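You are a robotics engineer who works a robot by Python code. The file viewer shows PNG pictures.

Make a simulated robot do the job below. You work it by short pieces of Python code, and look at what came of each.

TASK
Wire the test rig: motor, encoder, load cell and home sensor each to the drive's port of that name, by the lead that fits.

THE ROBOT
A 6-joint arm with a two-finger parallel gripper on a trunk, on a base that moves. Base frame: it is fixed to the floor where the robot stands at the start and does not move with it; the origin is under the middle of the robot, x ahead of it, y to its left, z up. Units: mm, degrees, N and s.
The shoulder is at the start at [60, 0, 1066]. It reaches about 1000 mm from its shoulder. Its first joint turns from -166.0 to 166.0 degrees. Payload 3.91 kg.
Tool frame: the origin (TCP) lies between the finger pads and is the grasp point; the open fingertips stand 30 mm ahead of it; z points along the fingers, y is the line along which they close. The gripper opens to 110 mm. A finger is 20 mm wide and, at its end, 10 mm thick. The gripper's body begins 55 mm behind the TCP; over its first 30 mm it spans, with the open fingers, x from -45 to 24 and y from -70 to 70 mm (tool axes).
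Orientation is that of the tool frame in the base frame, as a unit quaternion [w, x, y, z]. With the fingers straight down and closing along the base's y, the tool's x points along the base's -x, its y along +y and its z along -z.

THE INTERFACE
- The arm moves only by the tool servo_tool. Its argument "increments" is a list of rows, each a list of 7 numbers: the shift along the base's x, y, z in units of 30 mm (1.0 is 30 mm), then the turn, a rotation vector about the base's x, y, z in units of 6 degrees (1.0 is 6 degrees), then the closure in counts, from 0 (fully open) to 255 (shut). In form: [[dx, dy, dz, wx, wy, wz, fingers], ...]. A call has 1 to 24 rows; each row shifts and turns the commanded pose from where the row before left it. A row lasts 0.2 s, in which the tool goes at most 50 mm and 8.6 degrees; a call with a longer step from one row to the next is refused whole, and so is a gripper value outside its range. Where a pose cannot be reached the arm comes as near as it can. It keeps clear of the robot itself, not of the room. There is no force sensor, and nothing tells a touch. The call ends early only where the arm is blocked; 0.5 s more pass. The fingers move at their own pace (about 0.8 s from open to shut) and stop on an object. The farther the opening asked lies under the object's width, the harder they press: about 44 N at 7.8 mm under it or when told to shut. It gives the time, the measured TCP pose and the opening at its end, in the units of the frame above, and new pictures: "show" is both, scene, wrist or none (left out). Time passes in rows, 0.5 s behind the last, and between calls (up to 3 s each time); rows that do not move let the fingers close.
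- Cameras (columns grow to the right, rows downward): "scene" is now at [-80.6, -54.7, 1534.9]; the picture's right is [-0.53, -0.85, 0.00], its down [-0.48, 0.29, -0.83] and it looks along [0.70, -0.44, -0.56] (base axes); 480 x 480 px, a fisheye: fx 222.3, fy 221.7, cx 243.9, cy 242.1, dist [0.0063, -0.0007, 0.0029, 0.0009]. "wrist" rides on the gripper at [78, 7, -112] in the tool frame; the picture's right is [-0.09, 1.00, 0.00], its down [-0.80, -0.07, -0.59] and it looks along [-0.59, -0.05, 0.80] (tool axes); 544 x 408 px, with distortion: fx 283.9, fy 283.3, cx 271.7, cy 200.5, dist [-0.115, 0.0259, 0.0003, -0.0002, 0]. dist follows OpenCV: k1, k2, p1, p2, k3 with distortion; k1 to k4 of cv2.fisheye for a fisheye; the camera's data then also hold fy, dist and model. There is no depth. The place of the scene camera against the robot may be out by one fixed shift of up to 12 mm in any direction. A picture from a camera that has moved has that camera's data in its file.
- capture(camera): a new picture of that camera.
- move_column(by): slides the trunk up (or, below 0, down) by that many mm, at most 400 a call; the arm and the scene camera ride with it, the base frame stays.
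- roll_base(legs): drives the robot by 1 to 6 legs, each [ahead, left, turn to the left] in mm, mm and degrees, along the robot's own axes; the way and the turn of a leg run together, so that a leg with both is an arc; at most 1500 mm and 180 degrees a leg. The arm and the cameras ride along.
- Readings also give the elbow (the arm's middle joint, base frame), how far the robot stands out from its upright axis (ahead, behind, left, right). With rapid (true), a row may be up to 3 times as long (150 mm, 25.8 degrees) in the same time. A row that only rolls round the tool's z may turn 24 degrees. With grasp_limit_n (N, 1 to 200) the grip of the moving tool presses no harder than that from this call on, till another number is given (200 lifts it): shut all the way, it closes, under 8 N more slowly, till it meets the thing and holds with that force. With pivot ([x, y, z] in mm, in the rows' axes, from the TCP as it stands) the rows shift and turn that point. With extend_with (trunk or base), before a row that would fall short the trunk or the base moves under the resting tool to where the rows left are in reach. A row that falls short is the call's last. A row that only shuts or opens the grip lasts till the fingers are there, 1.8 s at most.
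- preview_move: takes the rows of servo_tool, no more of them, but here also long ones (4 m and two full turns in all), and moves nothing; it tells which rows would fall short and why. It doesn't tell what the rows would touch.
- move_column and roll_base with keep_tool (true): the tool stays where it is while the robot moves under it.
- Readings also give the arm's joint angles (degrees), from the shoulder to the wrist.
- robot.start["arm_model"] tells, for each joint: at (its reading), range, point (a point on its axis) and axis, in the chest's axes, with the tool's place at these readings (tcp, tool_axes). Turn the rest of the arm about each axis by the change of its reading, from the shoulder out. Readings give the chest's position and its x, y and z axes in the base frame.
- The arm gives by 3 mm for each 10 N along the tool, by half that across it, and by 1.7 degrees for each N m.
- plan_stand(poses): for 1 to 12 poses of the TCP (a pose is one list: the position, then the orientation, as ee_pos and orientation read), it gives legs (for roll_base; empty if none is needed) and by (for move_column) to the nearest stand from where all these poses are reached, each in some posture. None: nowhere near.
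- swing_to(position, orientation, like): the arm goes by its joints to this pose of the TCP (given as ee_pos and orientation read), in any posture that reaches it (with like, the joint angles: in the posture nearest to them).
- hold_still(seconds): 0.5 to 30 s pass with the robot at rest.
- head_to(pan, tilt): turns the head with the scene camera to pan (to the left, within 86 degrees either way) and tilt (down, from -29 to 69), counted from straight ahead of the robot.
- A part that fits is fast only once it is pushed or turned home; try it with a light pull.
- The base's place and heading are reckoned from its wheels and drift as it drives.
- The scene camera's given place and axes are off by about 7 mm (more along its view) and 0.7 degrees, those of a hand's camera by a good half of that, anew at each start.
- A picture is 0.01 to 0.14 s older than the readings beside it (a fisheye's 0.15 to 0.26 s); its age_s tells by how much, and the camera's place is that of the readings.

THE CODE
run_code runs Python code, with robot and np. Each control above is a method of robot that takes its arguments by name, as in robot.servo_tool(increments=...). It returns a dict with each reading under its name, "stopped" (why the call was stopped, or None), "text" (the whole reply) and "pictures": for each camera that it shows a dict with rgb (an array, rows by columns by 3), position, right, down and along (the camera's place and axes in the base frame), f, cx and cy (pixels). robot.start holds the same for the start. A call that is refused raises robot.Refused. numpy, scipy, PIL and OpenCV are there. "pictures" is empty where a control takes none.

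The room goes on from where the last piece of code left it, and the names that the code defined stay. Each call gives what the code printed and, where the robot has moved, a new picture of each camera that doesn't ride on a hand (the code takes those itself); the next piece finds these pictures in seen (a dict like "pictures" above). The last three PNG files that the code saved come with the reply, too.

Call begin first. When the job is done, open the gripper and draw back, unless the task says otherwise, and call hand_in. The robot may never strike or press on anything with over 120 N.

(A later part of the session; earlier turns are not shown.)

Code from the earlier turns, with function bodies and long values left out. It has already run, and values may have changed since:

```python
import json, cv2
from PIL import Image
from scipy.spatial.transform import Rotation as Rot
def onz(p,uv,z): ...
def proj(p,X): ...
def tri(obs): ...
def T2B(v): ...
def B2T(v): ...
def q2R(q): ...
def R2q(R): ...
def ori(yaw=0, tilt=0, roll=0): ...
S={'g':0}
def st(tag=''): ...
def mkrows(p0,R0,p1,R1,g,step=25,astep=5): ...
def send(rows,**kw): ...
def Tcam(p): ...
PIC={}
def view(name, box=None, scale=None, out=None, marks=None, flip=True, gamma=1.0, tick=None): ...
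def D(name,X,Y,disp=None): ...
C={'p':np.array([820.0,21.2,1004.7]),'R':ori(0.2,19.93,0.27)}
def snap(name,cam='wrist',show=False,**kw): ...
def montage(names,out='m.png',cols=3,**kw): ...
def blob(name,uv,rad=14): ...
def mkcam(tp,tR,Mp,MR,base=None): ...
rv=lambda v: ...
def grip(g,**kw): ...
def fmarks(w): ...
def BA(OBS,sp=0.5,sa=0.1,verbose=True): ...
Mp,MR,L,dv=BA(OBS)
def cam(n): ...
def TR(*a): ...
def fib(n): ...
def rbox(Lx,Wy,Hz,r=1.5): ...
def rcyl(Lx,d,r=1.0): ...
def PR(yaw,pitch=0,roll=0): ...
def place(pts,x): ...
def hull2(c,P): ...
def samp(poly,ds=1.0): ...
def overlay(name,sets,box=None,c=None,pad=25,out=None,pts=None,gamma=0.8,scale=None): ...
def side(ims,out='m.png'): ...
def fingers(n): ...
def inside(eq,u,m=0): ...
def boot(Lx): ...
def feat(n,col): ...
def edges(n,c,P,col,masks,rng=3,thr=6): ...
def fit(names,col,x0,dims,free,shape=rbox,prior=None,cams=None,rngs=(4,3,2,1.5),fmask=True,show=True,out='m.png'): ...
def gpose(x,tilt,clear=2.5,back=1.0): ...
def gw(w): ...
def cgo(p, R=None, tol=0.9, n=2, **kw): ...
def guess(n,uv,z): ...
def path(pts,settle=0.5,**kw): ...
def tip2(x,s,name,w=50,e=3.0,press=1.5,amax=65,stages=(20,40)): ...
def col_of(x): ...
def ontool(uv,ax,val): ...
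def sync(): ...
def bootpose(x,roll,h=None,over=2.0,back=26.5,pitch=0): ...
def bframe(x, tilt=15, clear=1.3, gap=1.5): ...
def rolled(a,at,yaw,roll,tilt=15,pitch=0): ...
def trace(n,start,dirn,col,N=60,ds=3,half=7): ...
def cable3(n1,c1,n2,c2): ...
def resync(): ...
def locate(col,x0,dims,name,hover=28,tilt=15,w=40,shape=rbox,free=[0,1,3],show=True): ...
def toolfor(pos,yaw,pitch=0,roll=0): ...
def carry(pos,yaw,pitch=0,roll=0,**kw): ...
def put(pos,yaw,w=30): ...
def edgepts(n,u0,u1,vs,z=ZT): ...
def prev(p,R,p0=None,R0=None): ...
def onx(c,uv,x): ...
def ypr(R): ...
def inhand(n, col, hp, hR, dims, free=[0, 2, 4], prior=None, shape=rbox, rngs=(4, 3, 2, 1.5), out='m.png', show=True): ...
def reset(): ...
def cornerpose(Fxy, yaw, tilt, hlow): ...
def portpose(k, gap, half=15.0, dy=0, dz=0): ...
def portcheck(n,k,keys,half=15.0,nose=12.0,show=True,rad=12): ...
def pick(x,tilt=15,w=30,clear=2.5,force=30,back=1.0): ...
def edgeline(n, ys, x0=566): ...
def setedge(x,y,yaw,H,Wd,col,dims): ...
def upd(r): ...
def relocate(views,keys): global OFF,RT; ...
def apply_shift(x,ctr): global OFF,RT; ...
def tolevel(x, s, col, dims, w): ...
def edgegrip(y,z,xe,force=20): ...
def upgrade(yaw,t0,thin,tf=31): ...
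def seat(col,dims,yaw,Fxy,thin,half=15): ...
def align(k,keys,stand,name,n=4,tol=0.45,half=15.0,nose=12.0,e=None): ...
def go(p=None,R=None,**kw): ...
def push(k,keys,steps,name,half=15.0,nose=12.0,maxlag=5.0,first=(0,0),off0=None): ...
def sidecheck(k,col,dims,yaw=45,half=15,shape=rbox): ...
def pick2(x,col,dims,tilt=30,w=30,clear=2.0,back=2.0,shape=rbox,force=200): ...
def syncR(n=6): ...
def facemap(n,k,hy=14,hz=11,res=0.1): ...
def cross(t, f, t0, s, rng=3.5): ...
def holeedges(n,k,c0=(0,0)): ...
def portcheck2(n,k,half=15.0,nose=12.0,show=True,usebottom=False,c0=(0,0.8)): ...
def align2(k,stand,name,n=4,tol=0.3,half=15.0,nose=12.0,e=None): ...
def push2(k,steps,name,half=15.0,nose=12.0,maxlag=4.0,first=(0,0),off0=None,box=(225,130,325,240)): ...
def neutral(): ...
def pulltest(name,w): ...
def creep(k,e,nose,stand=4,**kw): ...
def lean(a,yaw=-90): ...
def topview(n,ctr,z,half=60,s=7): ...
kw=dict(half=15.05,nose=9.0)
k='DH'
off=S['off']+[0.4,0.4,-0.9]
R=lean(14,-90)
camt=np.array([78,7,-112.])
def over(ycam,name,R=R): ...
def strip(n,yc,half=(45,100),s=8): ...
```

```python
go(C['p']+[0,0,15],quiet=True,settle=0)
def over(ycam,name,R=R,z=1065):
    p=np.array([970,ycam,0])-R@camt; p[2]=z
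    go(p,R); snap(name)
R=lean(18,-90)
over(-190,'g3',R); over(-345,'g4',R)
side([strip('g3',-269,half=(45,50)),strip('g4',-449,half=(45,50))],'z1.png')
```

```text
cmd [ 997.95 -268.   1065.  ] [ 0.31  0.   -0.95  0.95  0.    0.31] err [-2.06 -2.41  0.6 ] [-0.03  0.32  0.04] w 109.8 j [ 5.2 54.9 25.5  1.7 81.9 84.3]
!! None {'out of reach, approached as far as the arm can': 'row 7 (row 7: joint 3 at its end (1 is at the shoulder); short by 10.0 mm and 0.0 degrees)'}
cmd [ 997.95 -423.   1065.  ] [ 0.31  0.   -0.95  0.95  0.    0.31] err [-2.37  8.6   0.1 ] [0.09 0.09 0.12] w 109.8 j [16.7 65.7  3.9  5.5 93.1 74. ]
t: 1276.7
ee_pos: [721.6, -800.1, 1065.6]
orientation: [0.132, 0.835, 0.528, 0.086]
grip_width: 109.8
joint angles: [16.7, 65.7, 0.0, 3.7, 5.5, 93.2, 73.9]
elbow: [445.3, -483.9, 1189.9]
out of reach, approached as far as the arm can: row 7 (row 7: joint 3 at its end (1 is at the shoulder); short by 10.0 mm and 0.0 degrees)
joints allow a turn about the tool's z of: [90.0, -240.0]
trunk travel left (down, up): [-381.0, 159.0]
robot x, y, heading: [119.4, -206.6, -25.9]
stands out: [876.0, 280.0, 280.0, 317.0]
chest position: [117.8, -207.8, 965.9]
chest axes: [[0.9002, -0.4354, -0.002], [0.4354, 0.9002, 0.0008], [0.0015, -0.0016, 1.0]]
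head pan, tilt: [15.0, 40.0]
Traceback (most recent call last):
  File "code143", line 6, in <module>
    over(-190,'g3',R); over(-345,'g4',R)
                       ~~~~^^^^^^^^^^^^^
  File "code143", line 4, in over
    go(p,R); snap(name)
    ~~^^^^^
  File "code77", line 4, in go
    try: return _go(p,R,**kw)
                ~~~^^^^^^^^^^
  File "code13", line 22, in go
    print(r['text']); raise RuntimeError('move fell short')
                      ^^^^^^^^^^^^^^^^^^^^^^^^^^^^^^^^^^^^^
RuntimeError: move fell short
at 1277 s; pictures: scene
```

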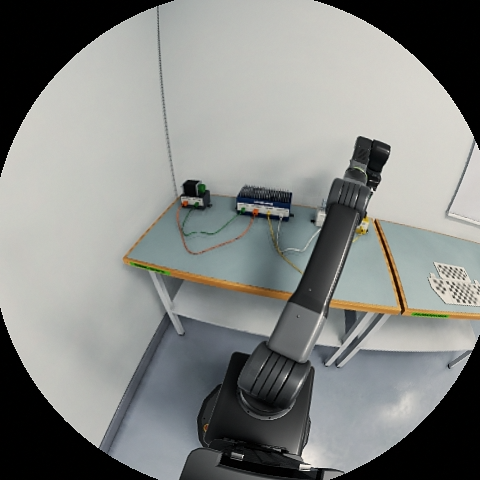

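```python
reset(); snap('g4')
side([strip('g3',-269,half=(45,50)),strip('g4',-449,half=(45,50))],'z1.png')
go([860,-330,1080],R,quiet=True,settle=0); go([780,-100,1080],ori(0,20),quiet=True,settle=0)
go([780,150,1030],ori(20,25),quiet=True,settle=0); go([830,270,980],ori(35,30)); snap('g5')
print(S['r']['stands out'])
u=proj(cam('g5'),(L['ME']+L['MM'])/2); view('g5',(u[0]-90,u[1]-70,u[0]+90,u[1]+60),scale=6,out='z2.png')
```

```text
cmd [830. 270. 980.] [ 0.41  0.29 -0.87 -0.57  0.82  0.  ] err [ 1.58 -2.93 -0.7 ] [ 0.09  0.19 -0.12] w 109.8 j [-41.6  44.6  62.3  -4.2  43.4   8.6]
[691.0, 280.0, 475.0, 280.0]
at 1290 s; pictures: scene, z1.png, z2.png
```

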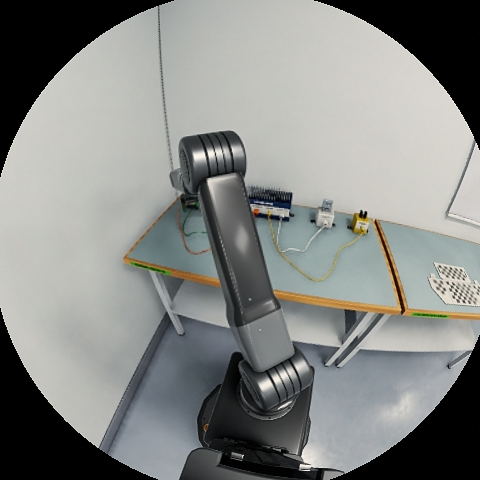

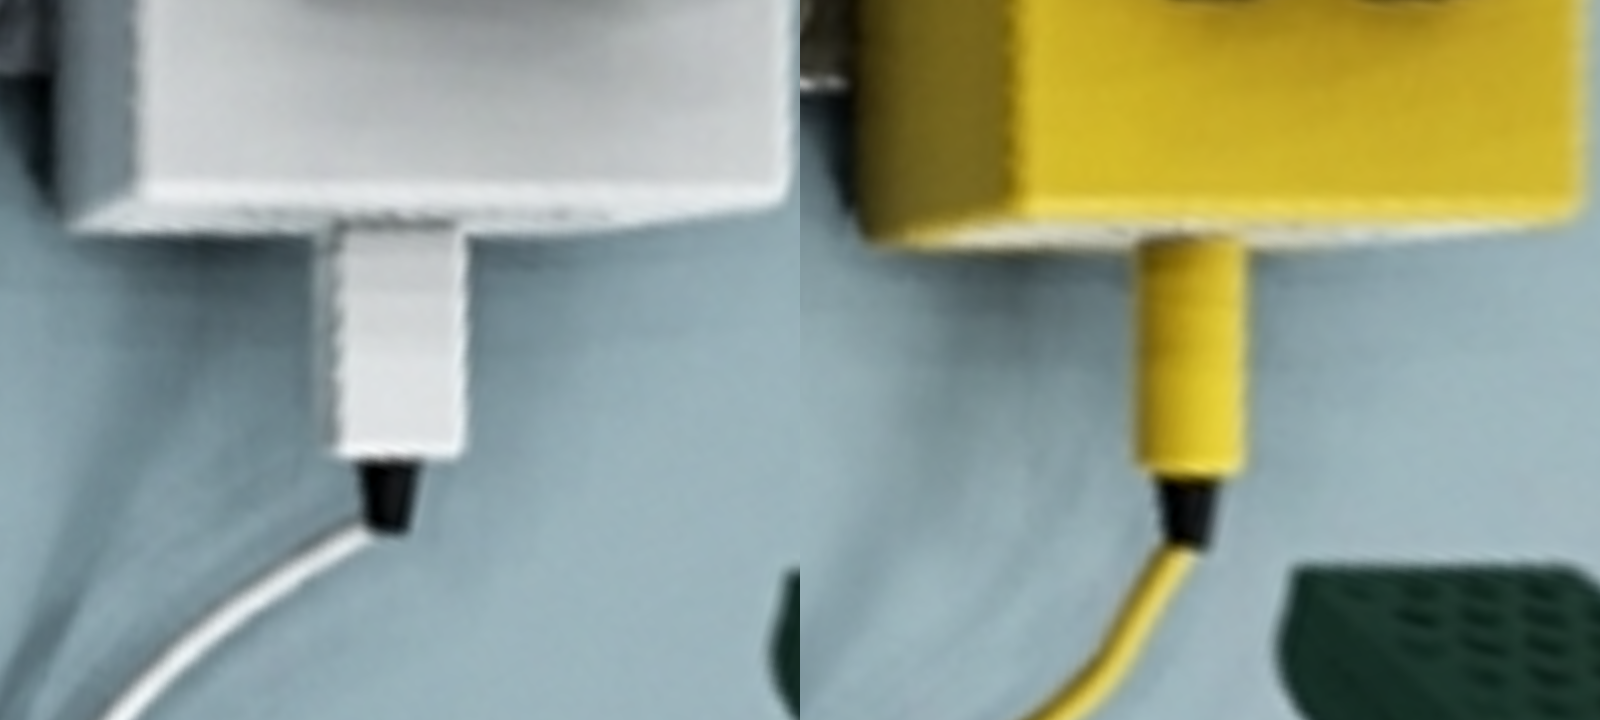

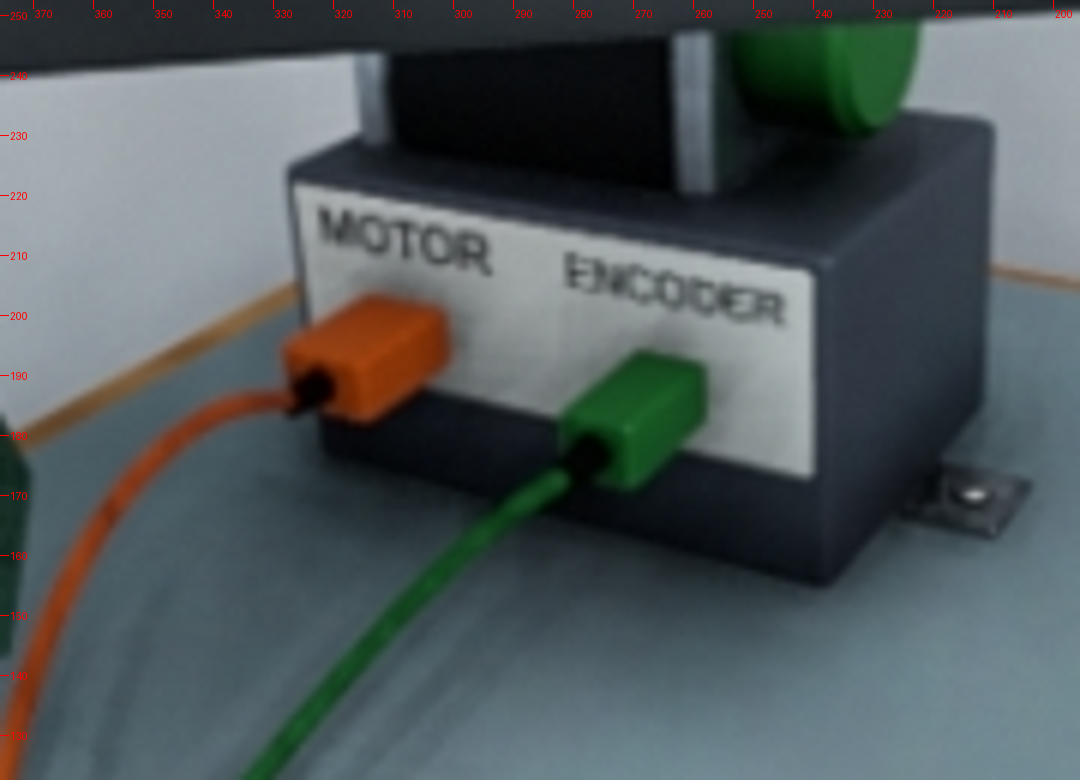

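```python
R=Rot.from_euler('y',-24,degrees=True).as_matrix()@ori(90,18)
p=np.array([962,170,0])-R@camt; p[2]=1055; print(p, p+R@camt)
go([830,230,1070],quiet=True,settle=0); go([880,p[1],1070],R,quiet=True,settle=0)
try: go(p,R)
except RuntimeError: reset()
snap('g6'); strip('g6',380,half=(45,80)).save('z1.png'); view('g6',scale=2)
```

```text
[1001.92  278.79 1055.  ] [ 962.    170.   1127.44]
!! None {'out of reach, approached as far as the arm can': 'row 5 (row 5: joint 3 at its end (1 is at the shoulder); short by 12.0 mm and 0.0 degrees)'}
cmd [1001.92  278.79 1055.  ] [ 0.39  0.31 -0.87 -0.91  0.   -0.41] err [-10.53  -2.44   1.7 ] [ 0.1   0.38 -0.27] w 109.8 j [-33.5  68.7   2.1   2.9  79.7 -60.3]
t: 1296.0
ee_pos: [1012.7, -172.9, 1057.2]
orientation: [0.238, -0.542, 0.801, -0.089]
grip_width: 109.8
joint angles: [-33.5, 68.7, 0.0, 2.0, 2.9, 79.8, -60.4]
elbow: [548.8, -178.9, 1169.7]
out of reach, approached as far as the arm can: row 5 (row 5: joint 3 at its end (1 is at the shoulder); short by 12.0 mm and 0.0 degrees)
joints allow a turn about the tool's z of: [230.0, -110.0]
trunk travel left (down, up): [-381.0, 159.0]
robot x, y, heading: [119.4, -206.6, -25.9]
stands out: [866.0, 280.0, 463.0, 280.0]
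chest position: [117.2, -205.3, 964.9]
chest axes: [[0.9003, -0.4353, -0.0017], [0.4353, 0.9003, -0.0014], [0.0021, 0.0005, 1.0]]
head pan, tilt: [15.0, 40.0]
at 1297 s; pictures: scene, z1.png, g6.png
```

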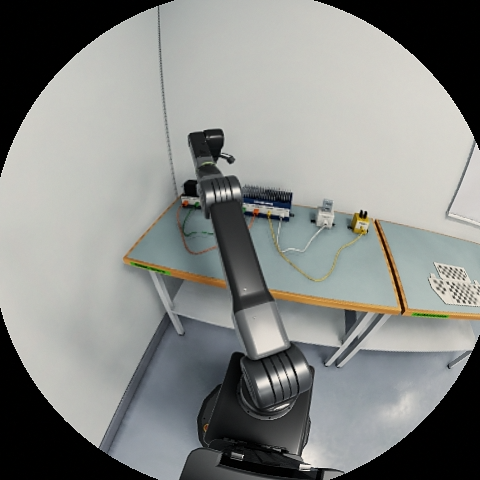

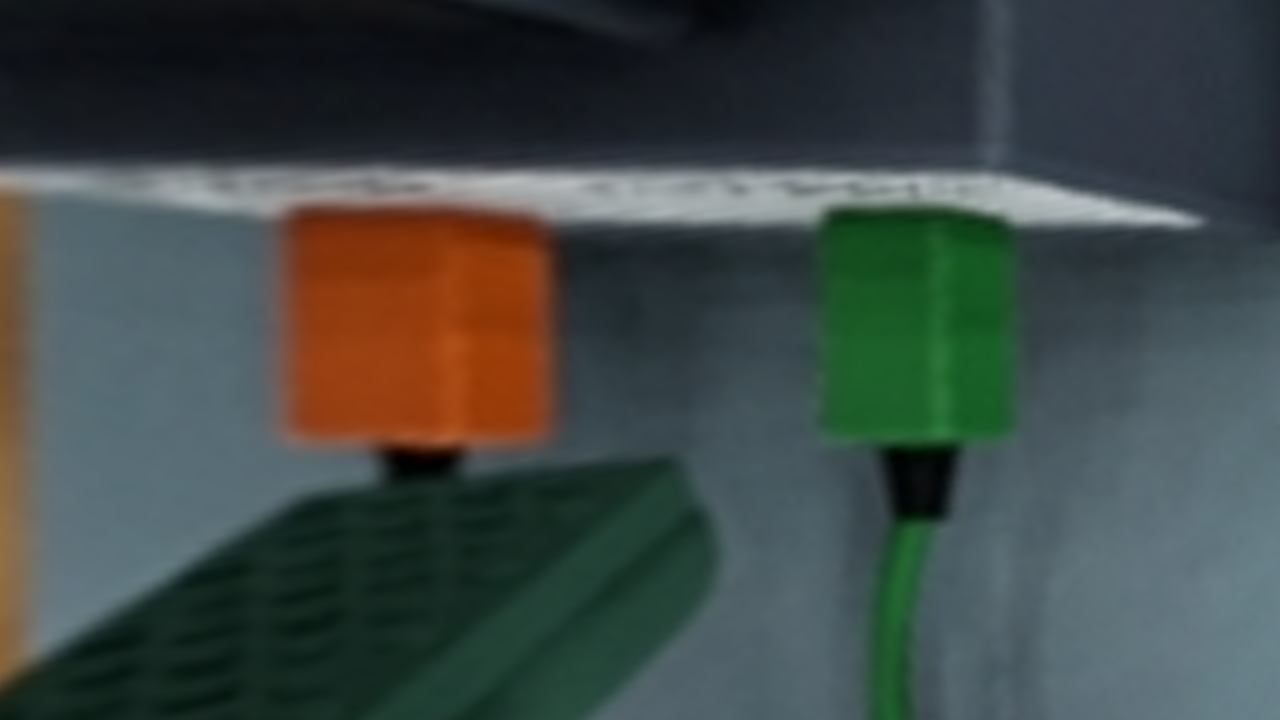

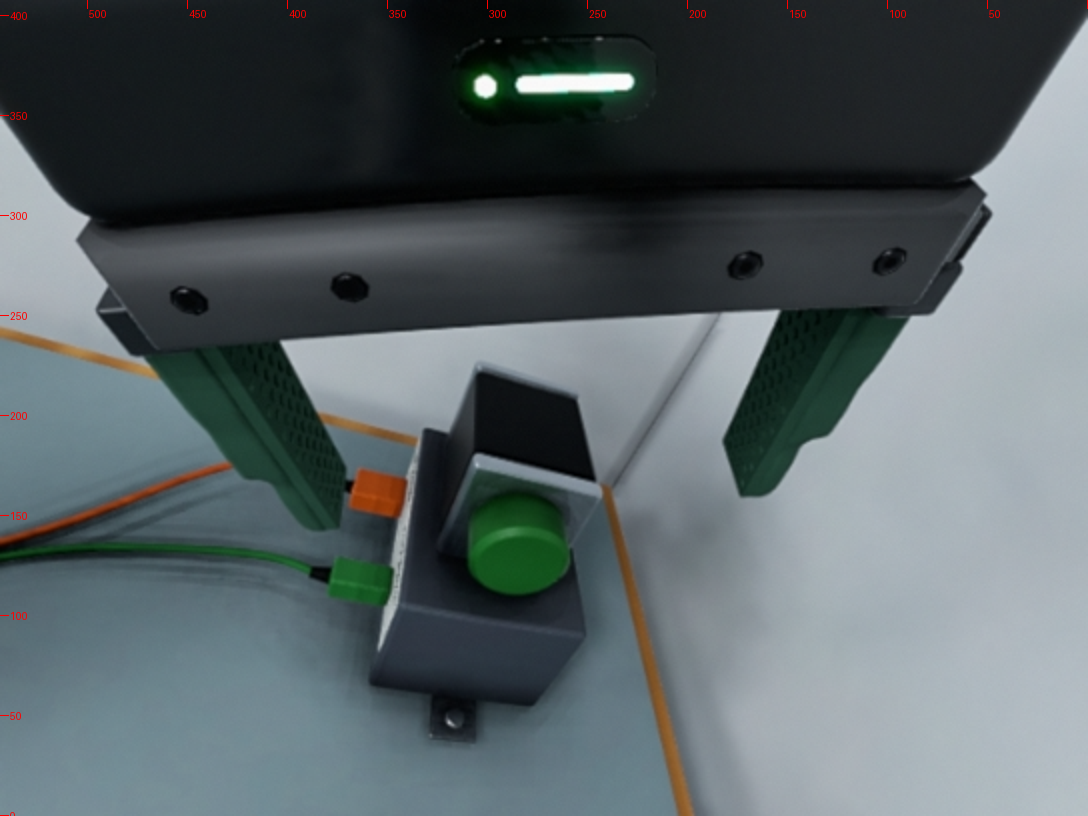

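```python
go([860,230,1080],R,quiet=True,settle=0); go([720,60,1130],ori(0,20),quiet=True,settle=0)
go([560,-60,1180],ori(0,-2),g=0); upd(robot.hold_still(seconds=2)); snap('end',show=True,scale=2)
go([480,-330,1180],ori(-20,0),g=0)
r=robot.capture(camera='scene'); a=r['pictures']['scene']['rgb']; Image.fromarray(a[160:320,110:400]).resize((1450,800),Image.BICUBIC).save('z.png'); print(S['p'],S['w'])
```

```text
cmd [ 560.  -60. 1180.] [-0.03  0.   -1.    0.    1.    0.  ] err [-5.   -0.83  0.2 ] [-0.03 -0.25  0.38] w 109.8 j [-26.3  -0.3  83.9   0.7  98.   25.5]
cmd [ 480. -330. 1180.] [ 0.    0.   -1.    0.34  0.94  0.  ] err [-4.35  0.25 -0.1 ] [-0.45 -0.25  0.52] w 109.8 j [27.4 -3.8 87.  -0.2 96.4 -8.3]
[ 475.65 -329.75 1179.9 ] 109.8
at 1312 s; pictures: scene, end.png, z.png
```

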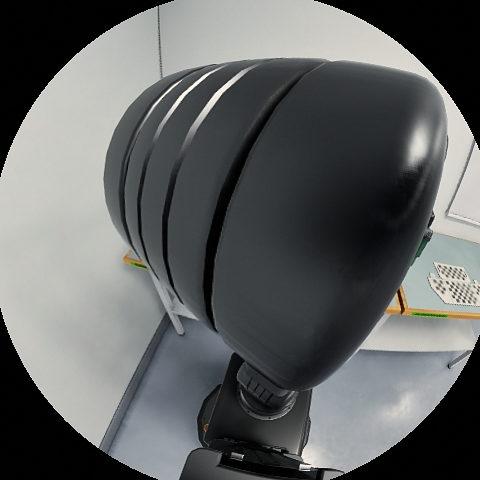

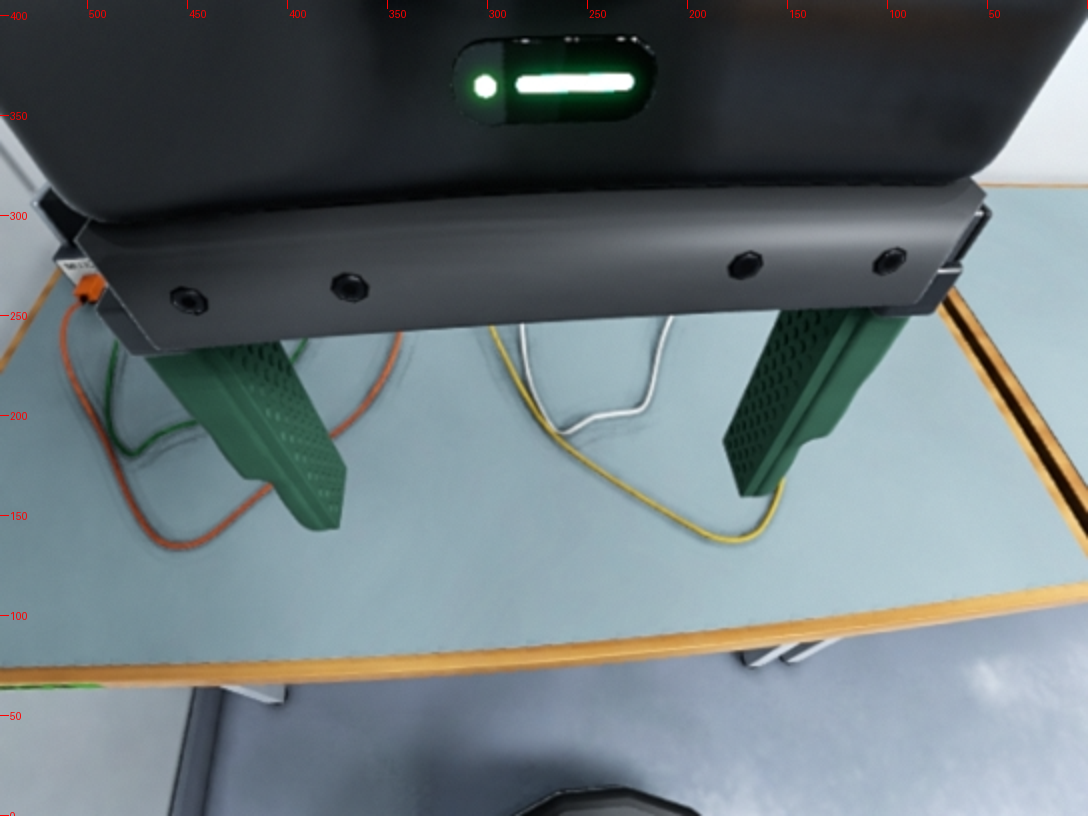

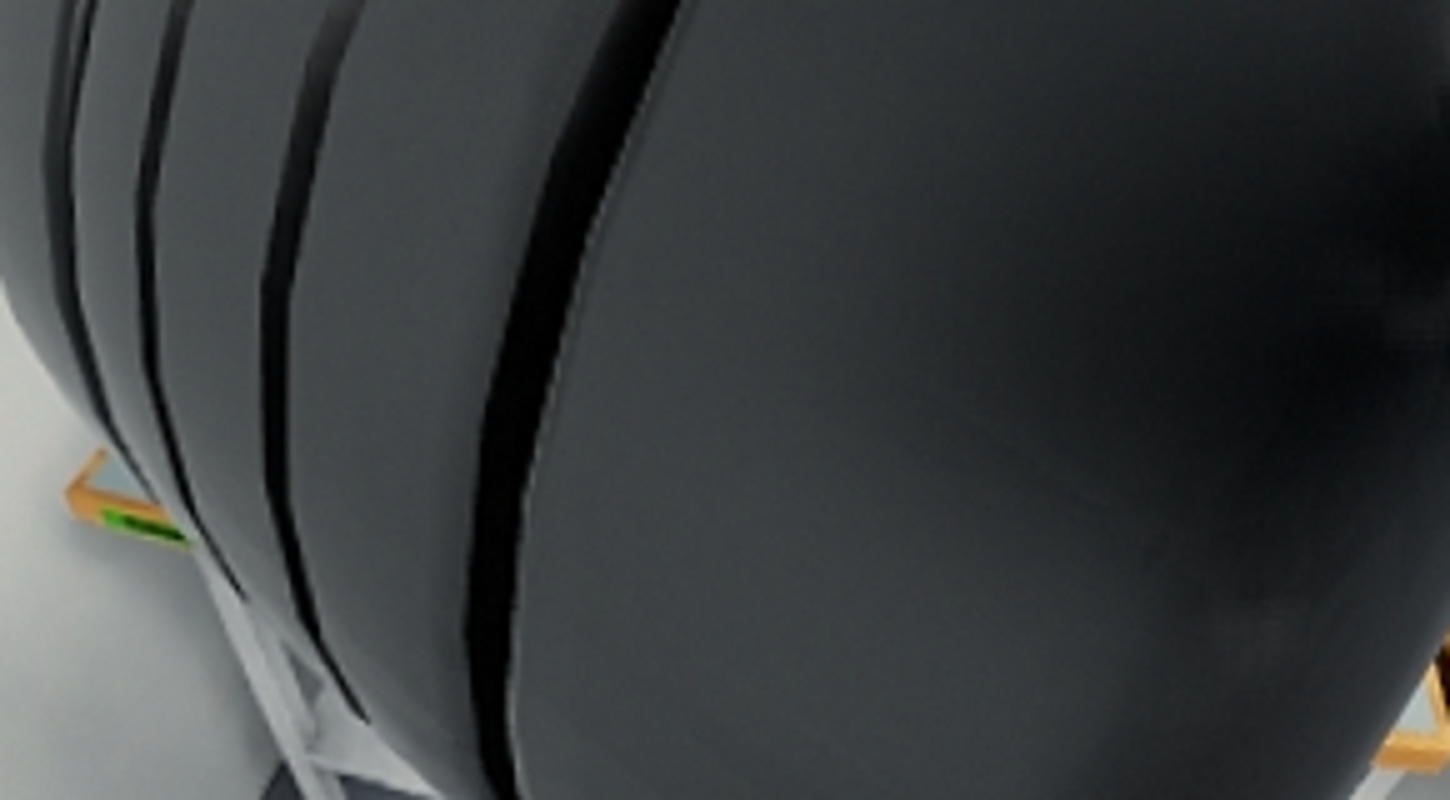

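```python
go([640,-30,1130],ori(0,28),g=0); upd(robot.hold_still(seconds=1)); snap('end',show=True,scale=2)
```

```text
!! None {'out of reach, approached as far as the arm can': "row 5 (row 5: the arm would meet the robot's body; short by 5.0 mm and 0.0 degrees)"}
cmd [ 640.  -30. 1130.] [ 0.47  0.   -0.88  0.    1.    0.  ] err [-107.91 -198.12   33.8 ] [  3.13  18.2  -12.84] w 109.8 j [ 4.1 -8.4 93.4 -0.5 85.4  8.7]
t: 1313.5
ee_pos: [382.8, -432.9, 1163.6]
orientation: [0.081, 0.329, 0.941, -0.019]
grip_width: 109.8
joint angles: [4.0, -8.4, 0.0, 93.4, -0.6, 85.4, 8.8]
elbow: [71.9, -174.7, 1383.2]
out of reach, approached as far as the arm can: row 5 (row 5: the arm would meet the robot's body; short by 5.0 mm and 0.0 degrees)
joints allow a turn about the tool's z of: [160.0, -180.0]
trunk travel left (down, up): [-381.0, 159.0]
robot x, y, heading: [119.4, -206.6, -25.9]
stands out: [376.0, 280.0, 280.0, 280.0]
chest position: [116.9, -207.0, 965.6]
chest axes: [[0.9003, -0.4354, 0.0002], [0.4354, 0.9003, 0.0001], [-0.0002, 0.0, 1.0]]
head pan, tilt: [15.0, 40.0]
Traceback (most recent call last):
  File "code147", line 1, in <module>
    go([640,-30,1130],ori(0,28),g=0); upd(robot.hold_still(seconds=1)); snap('end',show=True,scale=2)
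    ~~^^^^^^^^^^^^^^^^^^^^^^^^^^^^^^
  File "code77", line 4, in go
    try: return _go(p,R,**kw)
                ~~~^^^^^^^^^^
  File "code13", line 22, in go
    print(r['text']); raise RuntimeError('move fell short')
                      ^^^^^^^^^^^^^^^^^^^^^^^^^^^^^^^^^^^^^
RuntimeError: move fell short
at 1314 s; pictures: scene
```

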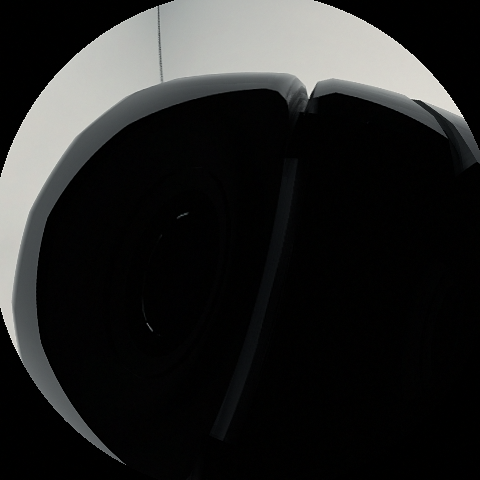

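```python
reset(); go(C['p']+[150,0,-20],step=20); go([730,-40,1150],ori(0,22),g=0); upd(robot.hold_still(seconds=1)); snap('end',show=True,scale=2)
go([690,-60,1150],ori(0,0))
```

```text
cmd [ 682.09 -228.12 1143.8 ] [ 0.17 -0.02 -0.99  0.23  0.97  0.02] err [-1.6   1.33 -1.7 ] [0. 0. 0.] w 109.8 j [ 2.4 11.5 79.1 -0.8 79.8 10.5]
cmd [ 730.  -40. 1150.] [ 0.37  0.   -0.93  0.    1.    0.  ] err [-2.35  1.73 -3.4 ] [-0.02 -0.1   0.15] w 109.8 j [-23.7  12.6  80.5  -9.4  66.7  25.4]
cmd [ 690.  -60. 1150.] [ 0.  0. -1.  0.  1.  0.] err [-1.03  1.53 -1.  ] [-0.03  0.11  0.15] w 109.8 j [-19.2  16.6  71.5   0.   91.9  18.6]
at 1324 s; pictures: scene, end.png
```

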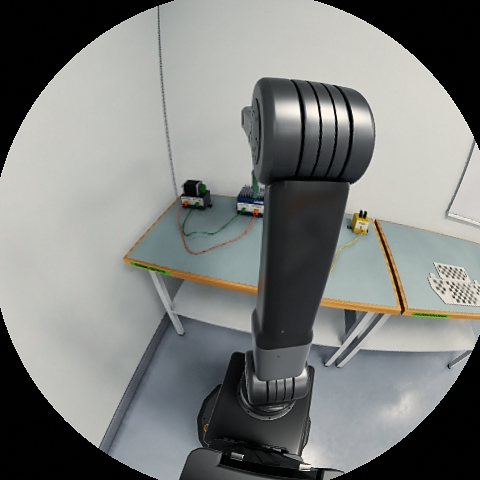

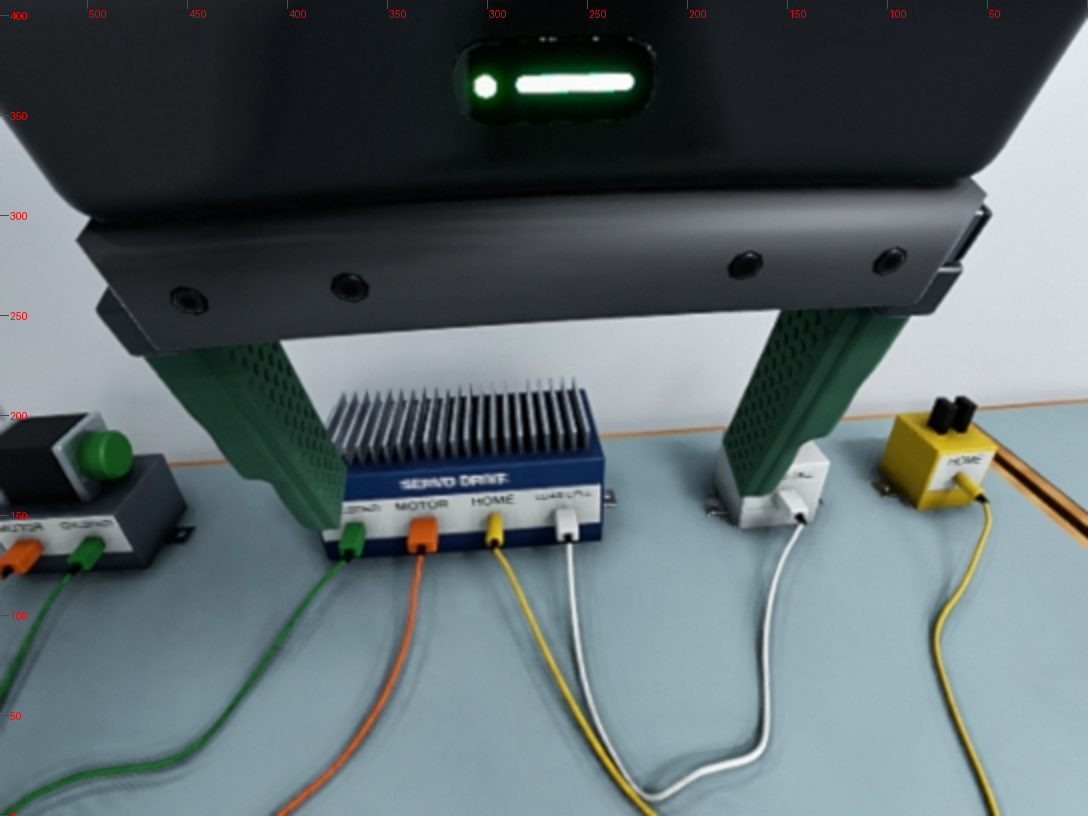

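Request:
hand_in()

```text
Handed in.
```

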